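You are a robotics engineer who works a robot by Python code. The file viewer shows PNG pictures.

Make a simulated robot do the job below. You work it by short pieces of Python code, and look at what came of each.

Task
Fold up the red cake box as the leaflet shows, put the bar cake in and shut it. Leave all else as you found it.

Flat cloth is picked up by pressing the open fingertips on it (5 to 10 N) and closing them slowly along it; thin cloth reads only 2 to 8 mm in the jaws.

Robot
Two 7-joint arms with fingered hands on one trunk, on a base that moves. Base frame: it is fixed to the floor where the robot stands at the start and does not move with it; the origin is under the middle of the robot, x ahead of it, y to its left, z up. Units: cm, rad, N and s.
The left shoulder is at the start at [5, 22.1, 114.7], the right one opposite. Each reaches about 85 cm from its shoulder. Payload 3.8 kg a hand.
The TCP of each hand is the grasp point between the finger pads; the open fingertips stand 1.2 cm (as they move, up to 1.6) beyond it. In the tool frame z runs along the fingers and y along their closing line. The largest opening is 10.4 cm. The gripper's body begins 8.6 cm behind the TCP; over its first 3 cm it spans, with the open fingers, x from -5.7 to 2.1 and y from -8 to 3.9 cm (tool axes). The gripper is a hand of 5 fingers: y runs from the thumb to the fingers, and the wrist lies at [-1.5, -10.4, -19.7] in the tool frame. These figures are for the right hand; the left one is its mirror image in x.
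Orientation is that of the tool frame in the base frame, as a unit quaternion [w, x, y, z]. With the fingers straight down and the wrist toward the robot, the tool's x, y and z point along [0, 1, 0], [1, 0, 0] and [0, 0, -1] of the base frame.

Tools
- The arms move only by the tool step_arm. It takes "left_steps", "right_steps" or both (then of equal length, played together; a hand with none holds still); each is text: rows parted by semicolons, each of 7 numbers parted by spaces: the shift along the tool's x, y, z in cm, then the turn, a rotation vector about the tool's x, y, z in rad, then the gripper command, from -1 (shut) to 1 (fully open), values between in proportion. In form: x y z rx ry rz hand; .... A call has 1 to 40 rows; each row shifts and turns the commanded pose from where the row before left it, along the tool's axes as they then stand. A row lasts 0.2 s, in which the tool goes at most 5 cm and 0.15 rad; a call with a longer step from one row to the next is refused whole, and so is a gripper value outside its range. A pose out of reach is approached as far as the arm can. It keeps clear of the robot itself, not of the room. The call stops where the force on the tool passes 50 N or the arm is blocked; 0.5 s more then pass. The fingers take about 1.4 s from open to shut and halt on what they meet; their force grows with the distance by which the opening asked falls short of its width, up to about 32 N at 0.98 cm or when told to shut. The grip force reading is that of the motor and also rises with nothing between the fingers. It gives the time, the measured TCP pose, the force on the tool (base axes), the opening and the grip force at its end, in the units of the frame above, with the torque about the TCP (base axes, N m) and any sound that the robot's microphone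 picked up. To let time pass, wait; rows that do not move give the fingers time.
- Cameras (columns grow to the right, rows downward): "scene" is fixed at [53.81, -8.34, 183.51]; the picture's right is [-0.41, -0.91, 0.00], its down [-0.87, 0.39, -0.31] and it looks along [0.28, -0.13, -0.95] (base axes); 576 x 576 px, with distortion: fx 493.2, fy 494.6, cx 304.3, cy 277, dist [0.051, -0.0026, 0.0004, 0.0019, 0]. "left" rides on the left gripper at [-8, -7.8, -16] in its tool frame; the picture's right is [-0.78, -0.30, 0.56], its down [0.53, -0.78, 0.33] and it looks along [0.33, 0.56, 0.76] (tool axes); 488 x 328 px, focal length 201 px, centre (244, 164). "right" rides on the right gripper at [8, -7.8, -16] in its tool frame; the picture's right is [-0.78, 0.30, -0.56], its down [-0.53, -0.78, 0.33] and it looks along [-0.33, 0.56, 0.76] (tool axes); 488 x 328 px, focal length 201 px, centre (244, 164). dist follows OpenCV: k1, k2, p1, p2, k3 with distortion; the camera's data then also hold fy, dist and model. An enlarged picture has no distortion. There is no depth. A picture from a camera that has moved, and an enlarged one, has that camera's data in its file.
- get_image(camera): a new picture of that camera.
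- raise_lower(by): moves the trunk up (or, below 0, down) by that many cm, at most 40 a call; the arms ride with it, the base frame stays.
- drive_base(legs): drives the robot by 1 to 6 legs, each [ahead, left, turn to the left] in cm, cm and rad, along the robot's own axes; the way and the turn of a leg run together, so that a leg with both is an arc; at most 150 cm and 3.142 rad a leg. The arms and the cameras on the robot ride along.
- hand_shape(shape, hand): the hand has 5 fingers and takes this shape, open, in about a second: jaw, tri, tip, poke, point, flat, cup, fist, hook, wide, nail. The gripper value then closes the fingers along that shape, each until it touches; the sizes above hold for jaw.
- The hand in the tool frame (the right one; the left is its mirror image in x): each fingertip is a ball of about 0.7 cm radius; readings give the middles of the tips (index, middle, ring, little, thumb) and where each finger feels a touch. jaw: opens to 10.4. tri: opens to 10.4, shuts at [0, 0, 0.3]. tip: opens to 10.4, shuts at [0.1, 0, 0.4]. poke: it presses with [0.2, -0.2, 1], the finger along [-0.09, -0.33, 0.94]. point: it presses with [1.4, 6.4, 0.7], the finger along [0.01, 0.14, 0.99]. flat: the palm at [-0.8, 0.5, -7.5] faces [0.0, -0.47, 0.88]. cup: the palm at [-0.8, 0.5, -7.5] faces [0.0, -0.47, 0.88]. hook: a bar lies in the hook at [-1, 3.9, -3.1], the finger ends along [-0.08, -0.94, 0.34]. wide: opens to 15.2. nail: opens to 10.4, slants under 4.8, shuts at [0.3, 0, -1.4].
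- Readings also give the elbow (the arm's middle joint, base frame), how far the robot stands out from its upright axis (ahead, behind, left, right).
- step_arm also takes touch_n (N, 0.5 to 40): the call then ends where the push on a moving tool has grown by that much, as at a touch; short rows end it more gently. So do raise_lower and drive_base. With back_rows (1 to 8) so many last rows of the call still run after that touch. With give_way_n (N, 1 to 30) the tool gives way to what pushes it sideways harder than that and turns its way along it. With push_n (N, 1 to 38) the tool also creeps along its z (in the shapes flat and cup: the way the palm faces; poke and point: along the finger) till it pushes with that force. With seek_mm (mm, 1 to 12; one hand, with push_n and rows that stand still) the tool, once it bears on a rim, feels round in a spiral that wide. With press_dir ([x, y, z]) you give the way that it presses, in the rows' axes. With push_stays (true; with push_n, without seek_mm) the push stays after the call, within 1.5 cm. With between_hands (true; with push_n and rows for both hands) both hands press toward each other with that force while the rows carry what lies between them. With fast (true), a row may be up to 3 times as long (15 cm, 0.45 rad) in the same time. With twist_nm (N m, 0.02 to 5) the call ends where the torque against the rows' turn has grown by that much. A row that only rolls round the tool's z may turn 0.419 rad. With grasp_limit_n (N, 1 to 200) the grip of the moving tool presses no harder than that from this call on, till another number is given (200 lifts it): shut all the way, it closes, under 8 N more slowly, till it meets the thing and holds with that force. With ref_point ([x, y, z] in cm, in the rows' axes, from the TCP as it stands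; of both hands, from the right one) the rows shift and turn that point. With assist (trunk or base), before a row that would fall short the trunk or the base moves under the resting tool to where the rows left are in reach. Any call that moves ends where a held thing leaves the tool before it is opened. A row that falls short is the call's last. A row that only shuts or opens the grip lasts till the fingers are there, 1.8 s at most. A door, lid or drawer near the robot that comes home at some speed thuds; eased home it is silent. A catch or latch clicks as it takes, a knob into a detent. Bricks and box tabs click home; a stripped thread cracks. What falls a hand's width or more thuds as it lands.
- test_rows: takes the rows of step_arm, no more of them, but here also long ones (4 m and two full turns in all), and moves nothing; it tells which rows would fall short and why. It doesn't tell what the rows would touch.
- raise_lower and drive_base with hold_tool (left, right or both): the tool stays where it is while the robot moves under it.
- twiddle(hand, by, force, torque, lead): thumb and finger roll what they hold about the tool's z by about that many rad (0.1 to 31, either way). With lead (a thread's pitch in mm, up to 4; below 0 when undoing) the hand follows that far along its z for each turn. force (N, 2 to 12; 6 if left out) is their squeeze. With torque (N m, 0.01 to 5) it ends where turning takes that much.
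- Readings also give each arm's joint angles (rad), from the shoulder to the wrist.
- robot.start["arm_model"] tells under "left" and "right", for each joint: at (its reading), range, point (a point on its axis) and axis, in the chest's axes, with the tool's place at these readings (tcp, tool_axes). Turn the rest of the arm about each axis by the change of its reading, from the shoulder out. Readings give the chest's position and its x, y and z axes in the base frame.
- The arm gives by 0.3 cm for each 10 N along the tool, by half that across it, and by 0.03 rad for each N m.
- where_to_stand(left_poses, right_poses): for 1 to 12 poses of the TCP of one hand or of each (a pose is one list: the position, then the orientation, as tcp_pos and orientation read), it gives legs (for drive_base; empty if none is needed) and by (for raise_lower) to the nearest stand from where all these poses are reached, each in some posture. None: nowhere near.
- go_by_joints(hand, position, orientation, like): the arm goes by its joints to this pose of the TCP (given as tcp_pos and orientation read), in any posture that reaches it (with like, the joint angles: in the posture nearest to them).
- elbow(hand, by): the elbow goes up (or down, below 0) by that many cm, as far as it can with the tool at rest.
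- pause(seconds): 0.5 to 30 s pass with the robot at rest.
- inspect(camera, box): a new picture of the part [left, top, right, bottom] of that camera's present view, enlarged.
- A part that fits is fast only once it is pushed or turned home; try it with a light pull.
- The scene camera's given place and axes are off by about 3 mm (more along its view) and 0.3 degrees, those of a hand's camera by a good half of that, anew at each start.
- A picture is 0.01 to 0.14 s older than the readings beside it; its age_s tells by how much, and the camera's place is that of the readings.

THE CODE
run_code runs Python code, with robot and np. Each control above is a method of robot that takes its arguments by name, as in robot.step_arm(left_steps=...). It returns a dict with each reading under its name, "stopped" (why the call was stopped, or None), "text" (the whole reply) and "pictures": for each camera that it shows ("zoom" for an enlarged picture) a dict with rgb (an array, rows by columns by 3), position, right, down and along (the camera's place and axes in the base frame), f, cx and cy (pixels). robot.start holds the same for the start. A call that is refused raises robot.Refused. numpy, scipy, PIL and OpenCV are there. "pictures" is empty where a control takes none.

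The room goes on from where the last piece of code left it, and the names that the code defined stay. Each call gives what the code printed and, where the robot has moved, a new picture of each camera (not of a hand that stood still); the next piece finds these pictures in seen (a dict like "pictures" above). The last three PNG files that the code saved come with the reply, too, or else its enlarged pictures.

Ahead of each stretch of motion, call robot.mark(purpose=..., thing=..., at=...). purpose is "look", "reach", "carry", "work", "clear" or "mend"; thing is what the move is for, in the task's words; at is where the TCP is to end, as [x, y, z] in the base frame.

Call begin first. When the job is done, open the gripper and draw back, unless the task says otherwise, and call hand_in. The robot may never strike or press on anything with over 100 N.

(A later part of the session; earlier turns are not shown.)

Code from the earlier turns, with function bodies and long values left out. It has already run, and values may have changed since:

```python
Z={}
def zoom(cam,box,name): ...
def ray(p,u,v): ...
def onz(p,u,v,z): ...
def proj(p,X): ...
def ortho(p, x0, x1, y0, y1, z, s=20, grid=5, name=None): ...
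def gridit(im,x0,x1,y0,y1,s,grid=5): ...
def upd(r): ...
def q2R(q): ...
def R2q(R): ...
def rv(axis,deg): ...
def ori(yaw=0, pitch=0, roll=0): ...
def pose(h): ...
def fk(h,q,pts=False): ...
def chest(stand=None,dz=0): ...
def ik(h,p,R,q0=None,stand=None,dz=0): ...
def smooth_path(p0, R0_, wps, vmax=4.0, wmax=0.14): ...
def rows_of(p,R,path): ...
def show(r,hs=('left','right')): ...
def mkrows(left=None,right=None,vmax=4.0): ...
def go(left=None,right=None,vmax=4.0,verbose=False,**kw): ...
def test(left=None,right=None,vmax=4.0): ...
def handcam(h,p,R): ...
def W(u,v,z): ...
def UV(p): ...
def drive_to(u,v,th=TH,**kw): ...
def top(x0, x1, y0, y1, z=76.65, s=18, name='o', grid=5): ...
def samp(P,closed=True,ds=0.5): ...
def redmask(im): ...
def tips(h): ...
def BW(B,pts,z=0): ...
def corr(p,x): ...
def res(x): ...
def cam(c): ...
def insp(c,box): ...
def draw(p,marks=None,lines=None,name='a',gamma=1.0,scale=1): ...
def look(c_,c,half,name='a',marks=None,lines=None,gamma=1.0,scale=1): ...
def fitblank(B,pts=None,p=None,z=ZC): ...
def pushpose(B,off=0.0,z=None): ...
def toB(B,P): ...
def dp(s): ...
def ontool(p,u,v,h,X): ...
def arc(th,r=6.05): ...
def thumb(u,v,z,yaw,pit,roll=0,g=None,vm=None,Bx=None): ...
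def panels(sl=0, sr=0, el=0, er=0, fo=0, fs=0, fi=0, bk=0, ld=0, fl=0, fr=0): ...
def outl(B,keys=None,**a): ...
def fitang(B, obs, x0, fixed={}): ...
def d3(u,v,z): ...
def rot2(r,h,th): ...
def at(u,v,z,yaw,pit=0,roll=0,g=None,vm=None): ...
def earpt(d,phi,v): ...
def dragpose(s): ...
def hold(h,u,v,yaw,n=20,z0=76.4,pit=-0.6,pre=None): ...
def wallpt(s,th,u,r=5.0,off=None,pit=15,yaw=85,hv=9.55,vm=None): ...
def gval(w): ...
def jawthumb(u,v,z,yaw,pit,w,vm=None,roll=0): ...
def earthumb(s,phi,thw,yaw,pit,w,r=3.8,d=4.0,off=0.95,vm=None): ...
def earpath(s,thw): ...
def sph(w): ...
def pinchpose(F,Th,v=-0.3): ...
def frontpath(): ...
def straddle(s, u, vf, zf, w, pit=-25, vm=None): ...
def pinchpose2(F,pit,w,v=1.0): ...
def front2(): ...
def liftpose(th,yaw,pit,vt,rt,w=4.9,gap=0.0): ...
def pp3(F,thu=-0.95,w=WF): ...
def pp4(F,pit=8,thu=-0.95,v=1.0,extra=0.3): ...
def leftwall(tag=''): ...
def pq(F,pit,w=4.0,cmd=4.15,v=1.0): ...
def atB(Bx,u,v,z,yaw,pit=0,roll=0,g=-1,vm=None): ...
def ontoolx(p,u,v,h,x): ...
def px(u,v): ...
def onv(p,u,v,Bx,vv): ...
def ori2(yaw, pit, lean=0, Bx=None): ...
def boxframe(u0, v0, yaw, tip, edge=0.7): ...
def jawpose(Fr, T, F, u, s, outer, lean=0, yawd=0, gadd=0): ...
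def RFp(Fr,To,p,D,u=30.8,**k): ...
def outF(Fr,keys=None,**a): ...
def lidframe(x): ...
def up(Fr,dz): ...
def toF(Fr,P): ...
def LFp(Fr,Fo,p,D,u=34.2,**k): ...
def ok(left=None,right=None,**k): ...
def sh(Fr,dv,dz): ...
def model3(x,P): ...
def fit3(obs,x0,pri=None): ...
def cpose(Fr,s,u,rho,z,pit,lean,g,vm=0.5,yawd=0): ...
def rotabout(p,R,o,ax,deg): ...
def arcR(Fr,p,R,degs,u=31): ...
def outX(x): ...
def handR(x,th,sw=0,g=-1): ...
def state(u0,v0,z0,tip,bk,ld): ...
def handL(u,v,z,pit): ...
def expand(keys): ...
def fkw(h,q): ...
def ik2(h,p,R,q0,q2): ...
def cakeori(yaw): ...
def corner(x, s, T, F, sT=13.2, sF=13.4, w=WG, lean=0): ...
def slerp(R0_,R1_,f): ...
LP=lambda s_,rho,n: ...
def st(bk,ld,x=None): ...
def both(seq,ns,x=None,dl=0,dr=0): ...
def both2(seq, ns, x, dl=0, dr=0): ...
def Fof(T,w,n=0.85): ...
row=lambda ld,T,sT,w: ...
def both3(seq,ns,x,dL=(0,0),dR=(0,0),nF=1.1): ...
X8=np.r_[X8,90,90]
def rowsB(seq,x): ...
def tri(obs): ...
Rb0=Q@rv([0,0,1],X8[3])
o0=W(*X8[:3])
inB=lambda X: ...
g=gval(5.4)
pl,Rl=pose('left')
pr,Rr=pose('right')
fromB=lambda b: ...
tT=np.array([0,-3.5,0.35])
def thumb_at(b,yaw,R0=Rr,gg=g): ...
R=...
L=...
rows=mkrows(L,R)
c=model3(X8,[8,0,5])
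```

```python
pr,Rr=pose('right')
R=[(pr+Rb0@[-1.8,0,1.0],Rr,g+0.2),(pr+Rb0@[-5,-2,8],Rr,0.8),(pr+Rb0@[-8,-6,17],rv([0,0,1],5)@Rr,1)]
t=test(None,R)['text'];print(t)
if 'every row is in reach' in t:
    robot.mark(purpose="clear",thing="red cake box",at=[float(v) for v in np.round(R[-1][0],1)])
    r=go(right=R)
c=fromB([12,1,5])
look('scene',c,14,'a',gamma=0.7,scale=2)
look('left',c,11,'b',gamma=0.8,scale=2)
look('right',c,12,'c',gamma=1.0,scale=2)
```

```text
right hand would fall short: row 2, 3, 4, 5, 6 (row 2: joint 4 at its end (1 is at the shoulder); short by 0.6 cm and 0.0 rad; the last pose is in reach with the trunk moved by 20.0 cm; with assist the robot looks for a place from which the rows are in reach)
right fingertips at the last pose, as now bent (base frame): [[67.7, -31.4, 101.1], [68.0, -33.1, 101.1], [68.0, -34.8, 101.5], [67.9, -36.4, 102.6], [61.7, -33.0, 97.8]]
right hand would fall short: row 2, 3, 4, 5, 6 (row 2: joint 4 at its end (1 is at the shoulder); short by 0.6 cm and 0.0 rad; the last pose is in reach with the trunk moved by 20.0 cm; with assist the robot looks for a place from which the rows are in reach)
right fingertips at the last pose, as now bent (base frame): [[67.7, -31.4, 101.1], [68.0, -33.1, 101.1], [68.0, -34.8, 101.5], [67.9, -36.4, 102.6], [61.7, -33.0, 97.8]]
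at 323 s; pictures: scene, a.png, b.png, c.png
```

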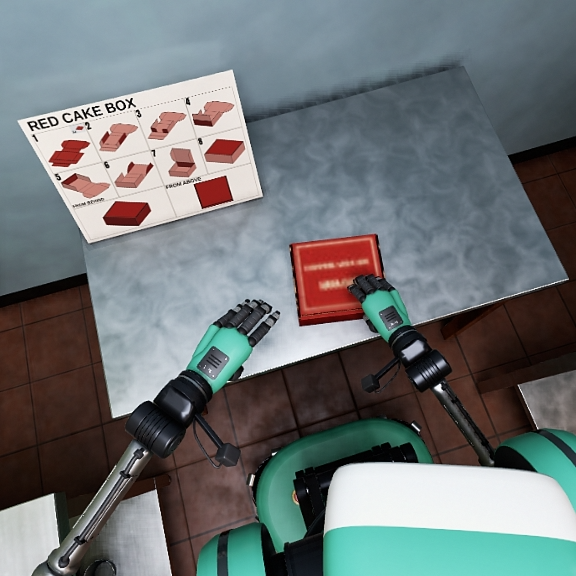

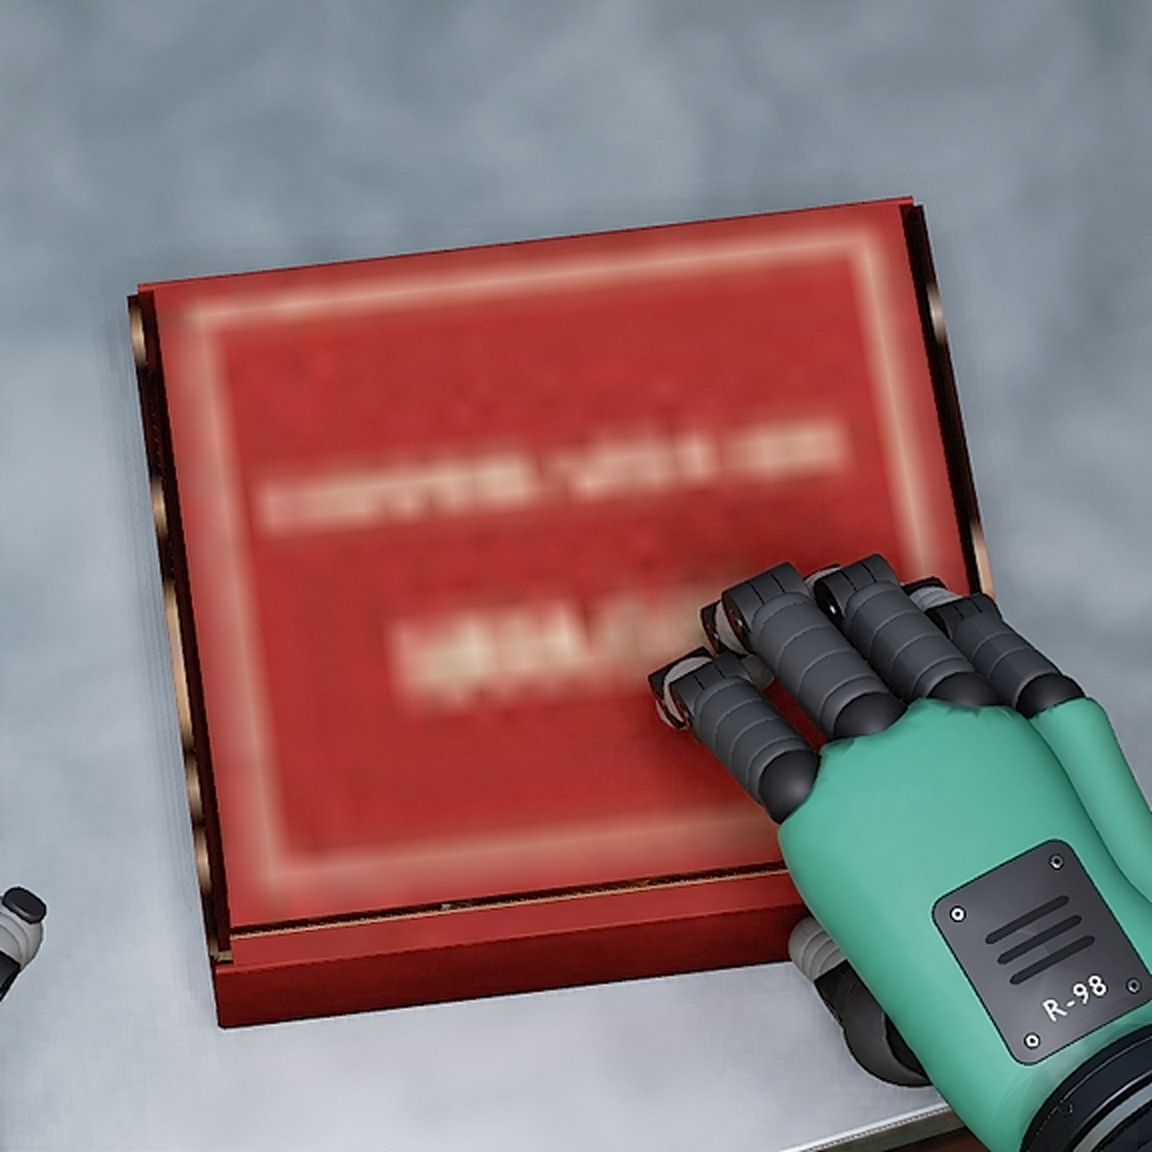

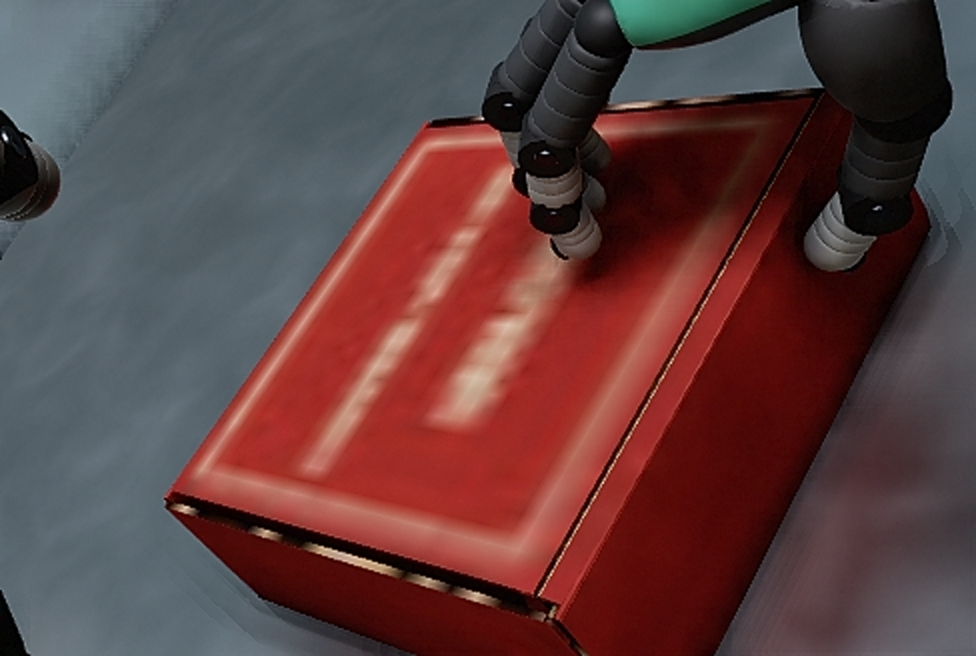

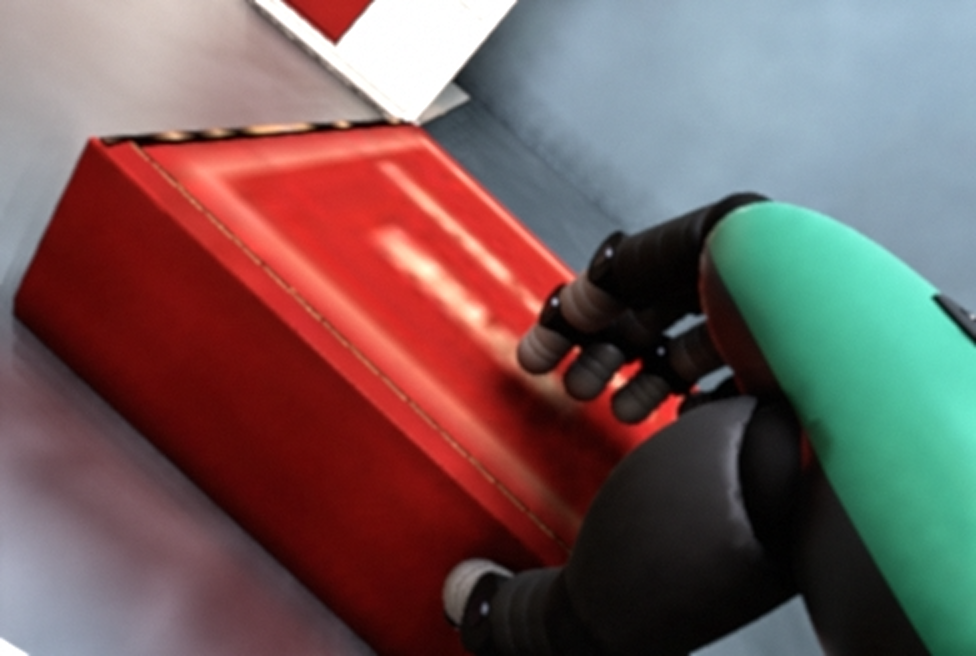

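```python
pr,Rr=pose('right')
cands=[]
for dx,dy,dz,yw in((2,-17,12,10),(3,-18,14,15),(4,-18,14,20),(5,-19,14,15),(2,-20,10,20)):
    R=[(pr+Rb0@[-1.3,-0.6,1.0],Rr,g+0.2),(pr+Rb0@[dx*0.2-1,dy*0.35,dz*0.42],rv([0,0,1],yw*0.4)@Rr,0.8),(pr+Rb0@[dx,dy,dz],rv([0,0,1],yw)@Rr,1)]
    t=robot.test_rows(**mkrows(None,R))['text'];print(dx,dy,dz,yw,t[:200])
    if 'every row is in reach' in t: cands.append(R)
print(len(cands))
```

```text
2 -17 12 10 right hand would fall short: row 3, 4, 5, 6, 7 (row 3: joint 4 at its end (1 is at the shoulder); short by 0.8 cm and 0.0 rad; another posture of the arm reaches the last pose; with assist the robot l
3 -18 14 15 right hand would fall short: row 3, 4, 5, 6 (row 3: joint 4 at its end (1 is at the shoulder); short by 1.1 cm and 0.017 rad; another posture of the arm reaches the last pose; with assist the robot lo
4 -18 14 20 every row is in reach
right fingertips at the last pose, as now bent (base frame): [[73.2, -46.6, 98.2], [73.9, -48.1, 98.2], [74.5, -49.8, 98.5], [74.7, -51.3, 99.7], [67.9, -49.6, 94.9]]
5 -19 14 15 right hand would fall short: row 3 (row 3: joint 4 at its end (1 is at the shoulder); short by 0.8 cm and 0.017 rad; another posture of the arm reaches the last pose; with assist the robot looks for a
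2 -20 10 20 every row is in reach
right fingertips at the last pose, as now bent (base frame): [[70.6, -47.6, 94.1], [71.3, -49.1, 94.1], [71.8, -50.8, 94.5], [72.1, -52.3, 95.6], [65.2, -50.6, 90.8]]
2
at 323 s; pictures: scene
```

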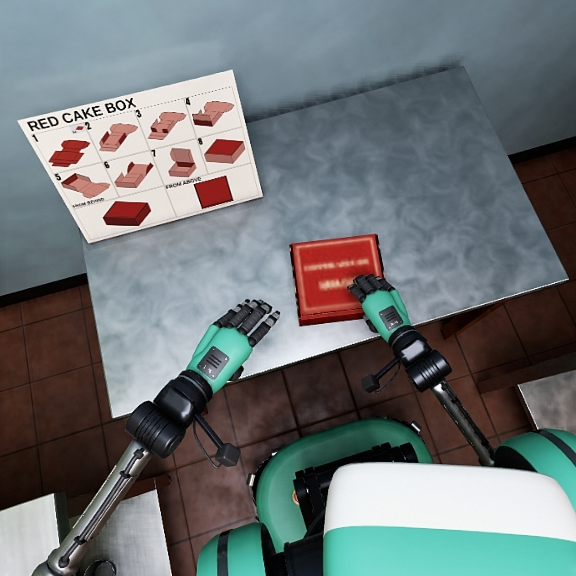

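```python
R=cands[0]
robot.mark(purpose="clear",thing="red cake box",at=[float(v) for v in np.round(R[-1][0],1)])
r=go(right=R)
c=fromB([12,1,5])
look('scene',c,14,'a',gamma=0.7,scale=2)
look('left',c,13,'b',gamma=0.8,scale=2)
look('right',c,13,'c',gamma=1.0,scale=2)
```

```text
stopped: None t 324.5 []
  right [70.73, -48.22, 96.87] [0.139, 0.528, 0.812, 0.209] F [-0.4, 0.5, 0.1] gap 9.71 gf 0.1 elb [22.32, -59.62, 100.58]
at 327 s; pictures: scene, right, a.png, b.png, c.png
```

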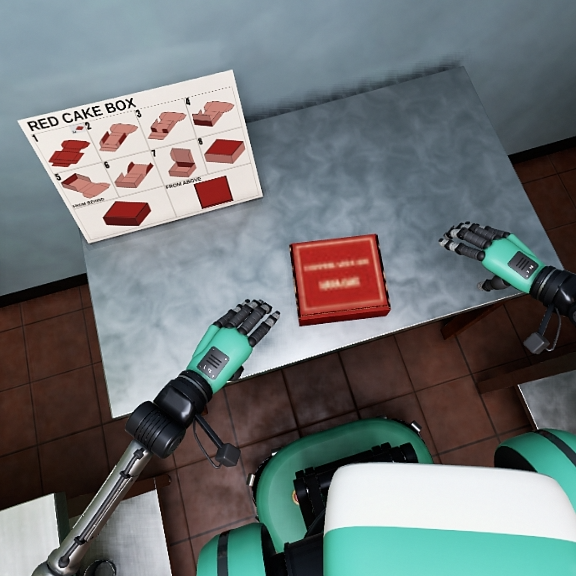

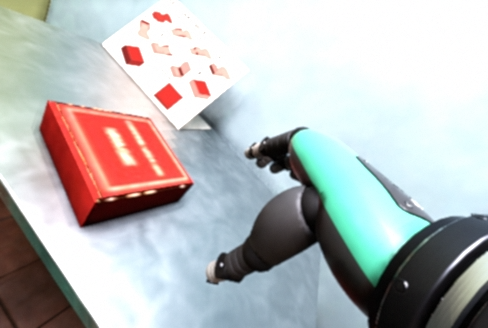

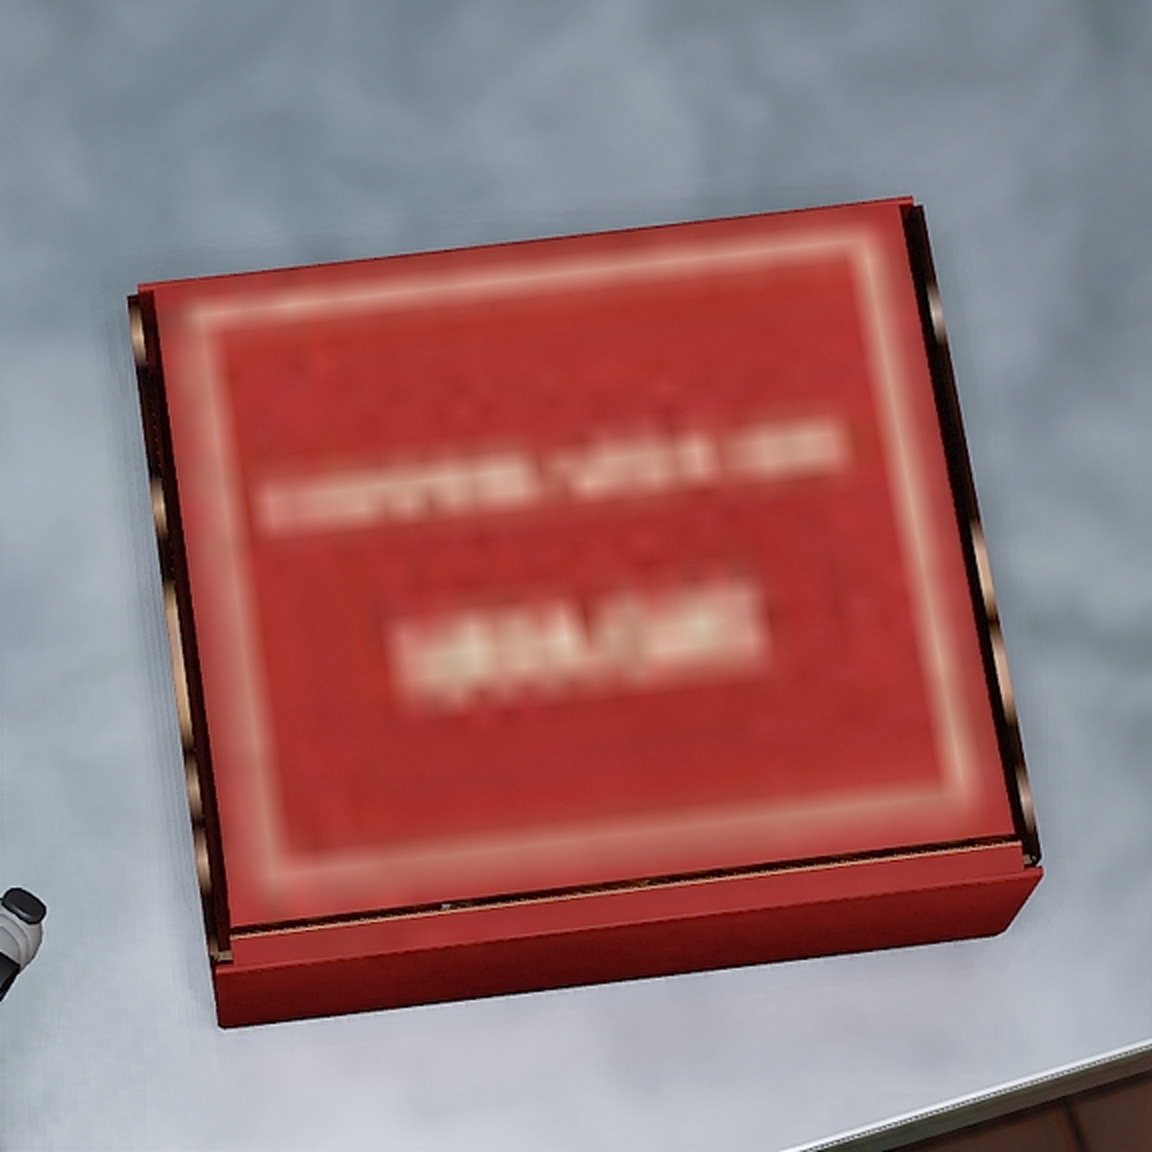

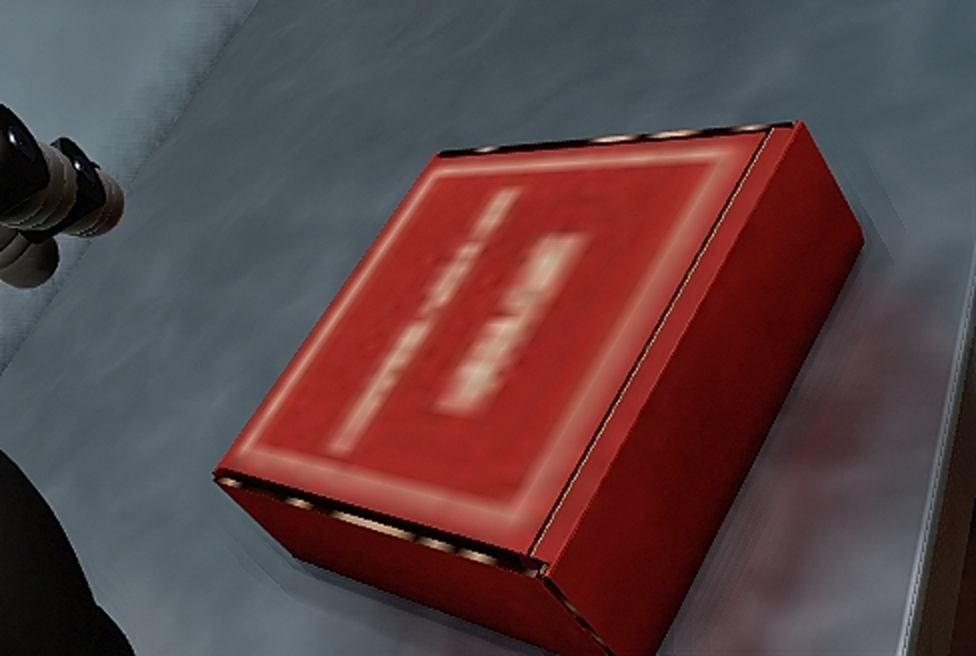

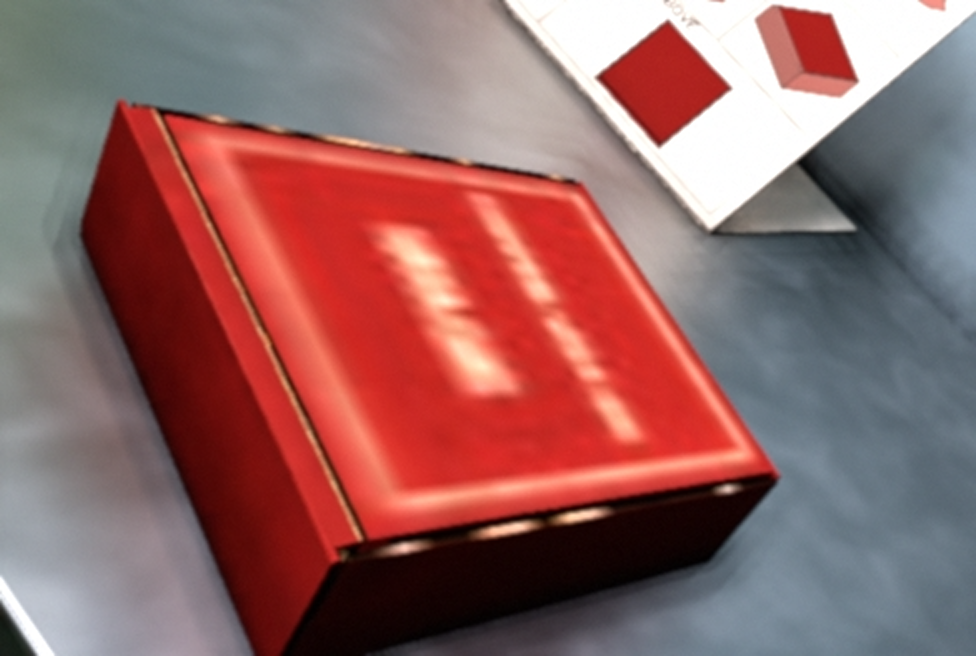

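```python
before=Z['b']['rgb'].astype(float)
r=robot.pause(seconds=6)
print(r['text'][:120], r.get('sounds'))
look('left',c,13,'b',gamma=0.8,scale=2)
after=Z['b']['rgb'].astype(float)
import cv2
m=lambda a:cv2.GaussianBlur(a.mean(2).astype(np.float32),(0,0),1.2)
a1,a2=m(before),m(after);a2*=a1.mean()/a2.mean()
print('max diff',np.abs(a1-a2).max(),'mean',np.abs(a1-a2).mean())
p=insp('scene',[15,30,275,290]);draw(p,None,None,'a',1.0,2)
p=insp('scene',[165,125,265,225]);draw(p,None,None,'c',1.0,1)
```

```text
time_s: 335.0
left_tcp_pos: [72.1, -7.25, 100.32]
left_orientation: [0.241, 0.934, 0.255, 0.065]
left_ft_force: [-0.3, 0 None
max diff 4.9412003 mean 0.27290362
at 337 s; pictures: scene, b.png, a.png, c.png
```

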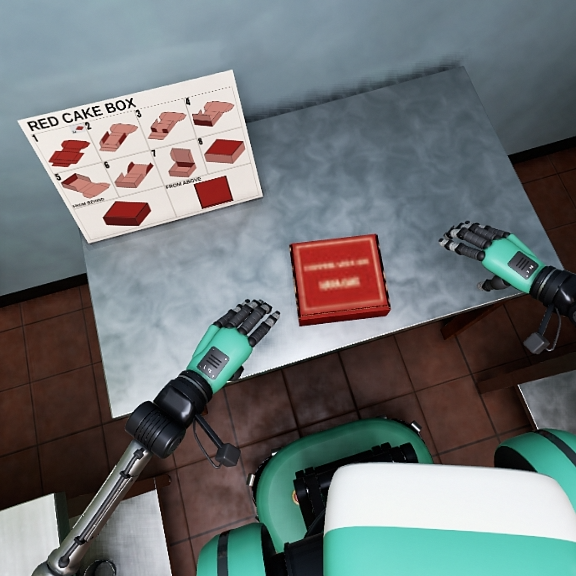

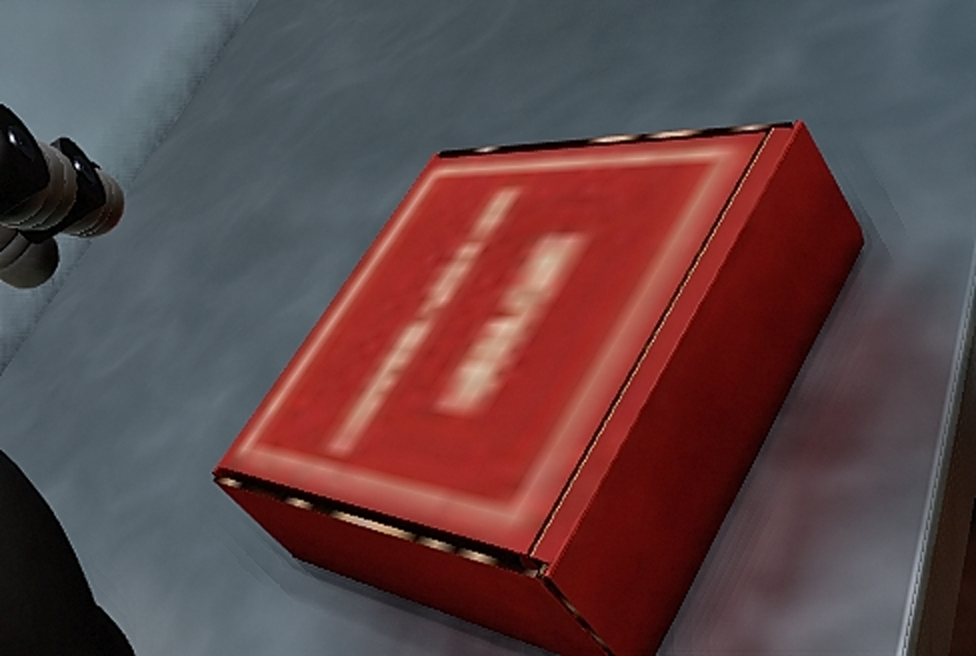

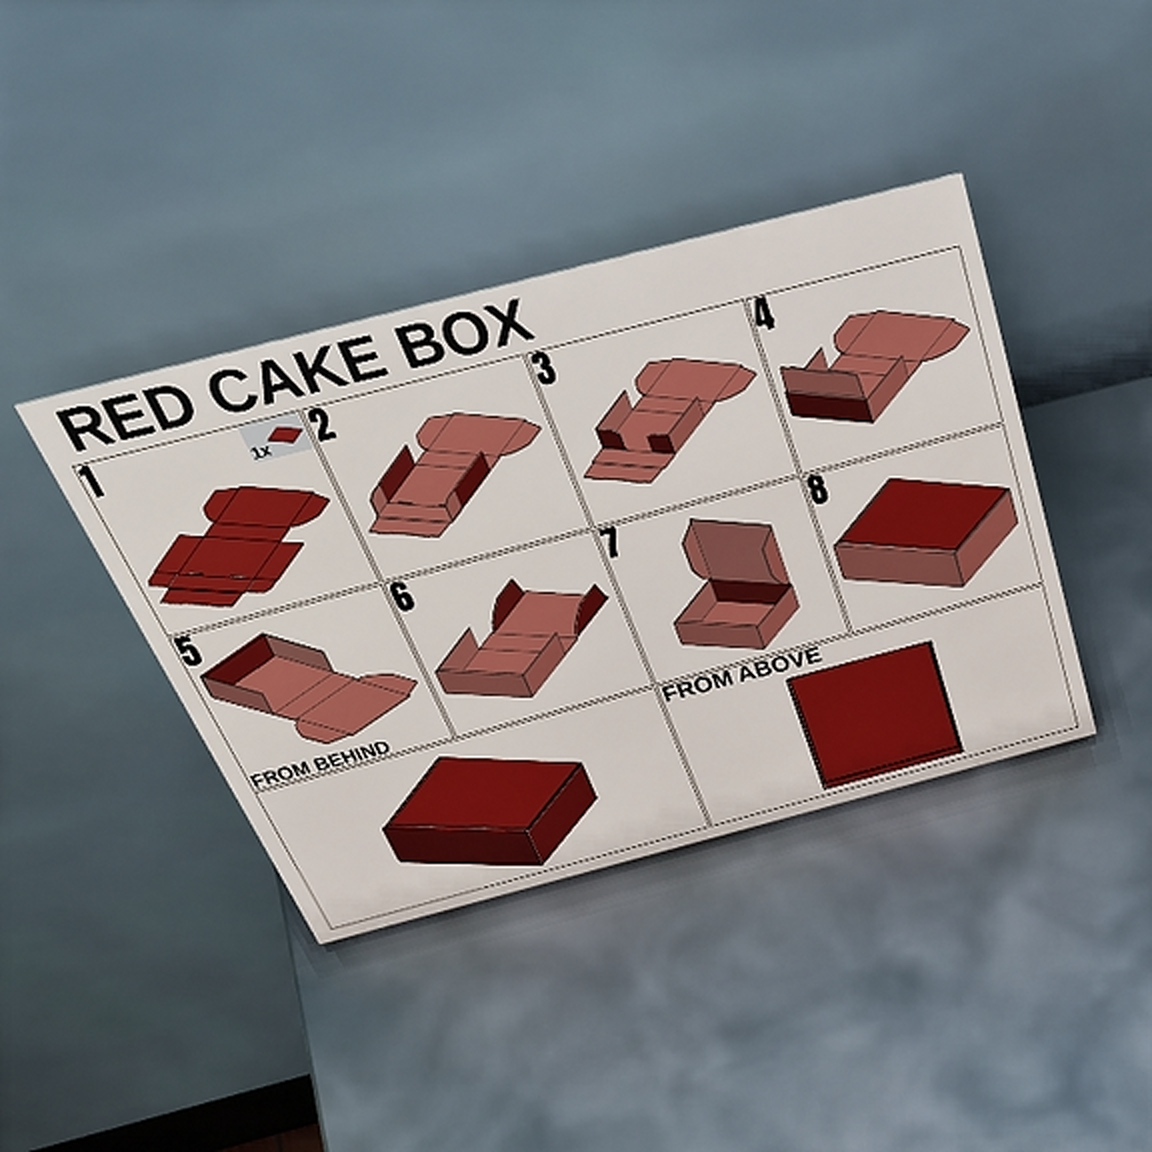

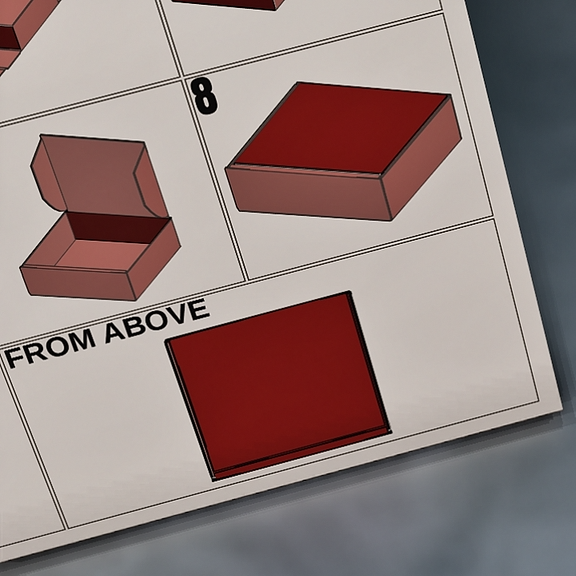

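Request:
hand_in()

```text
Handed in.
```

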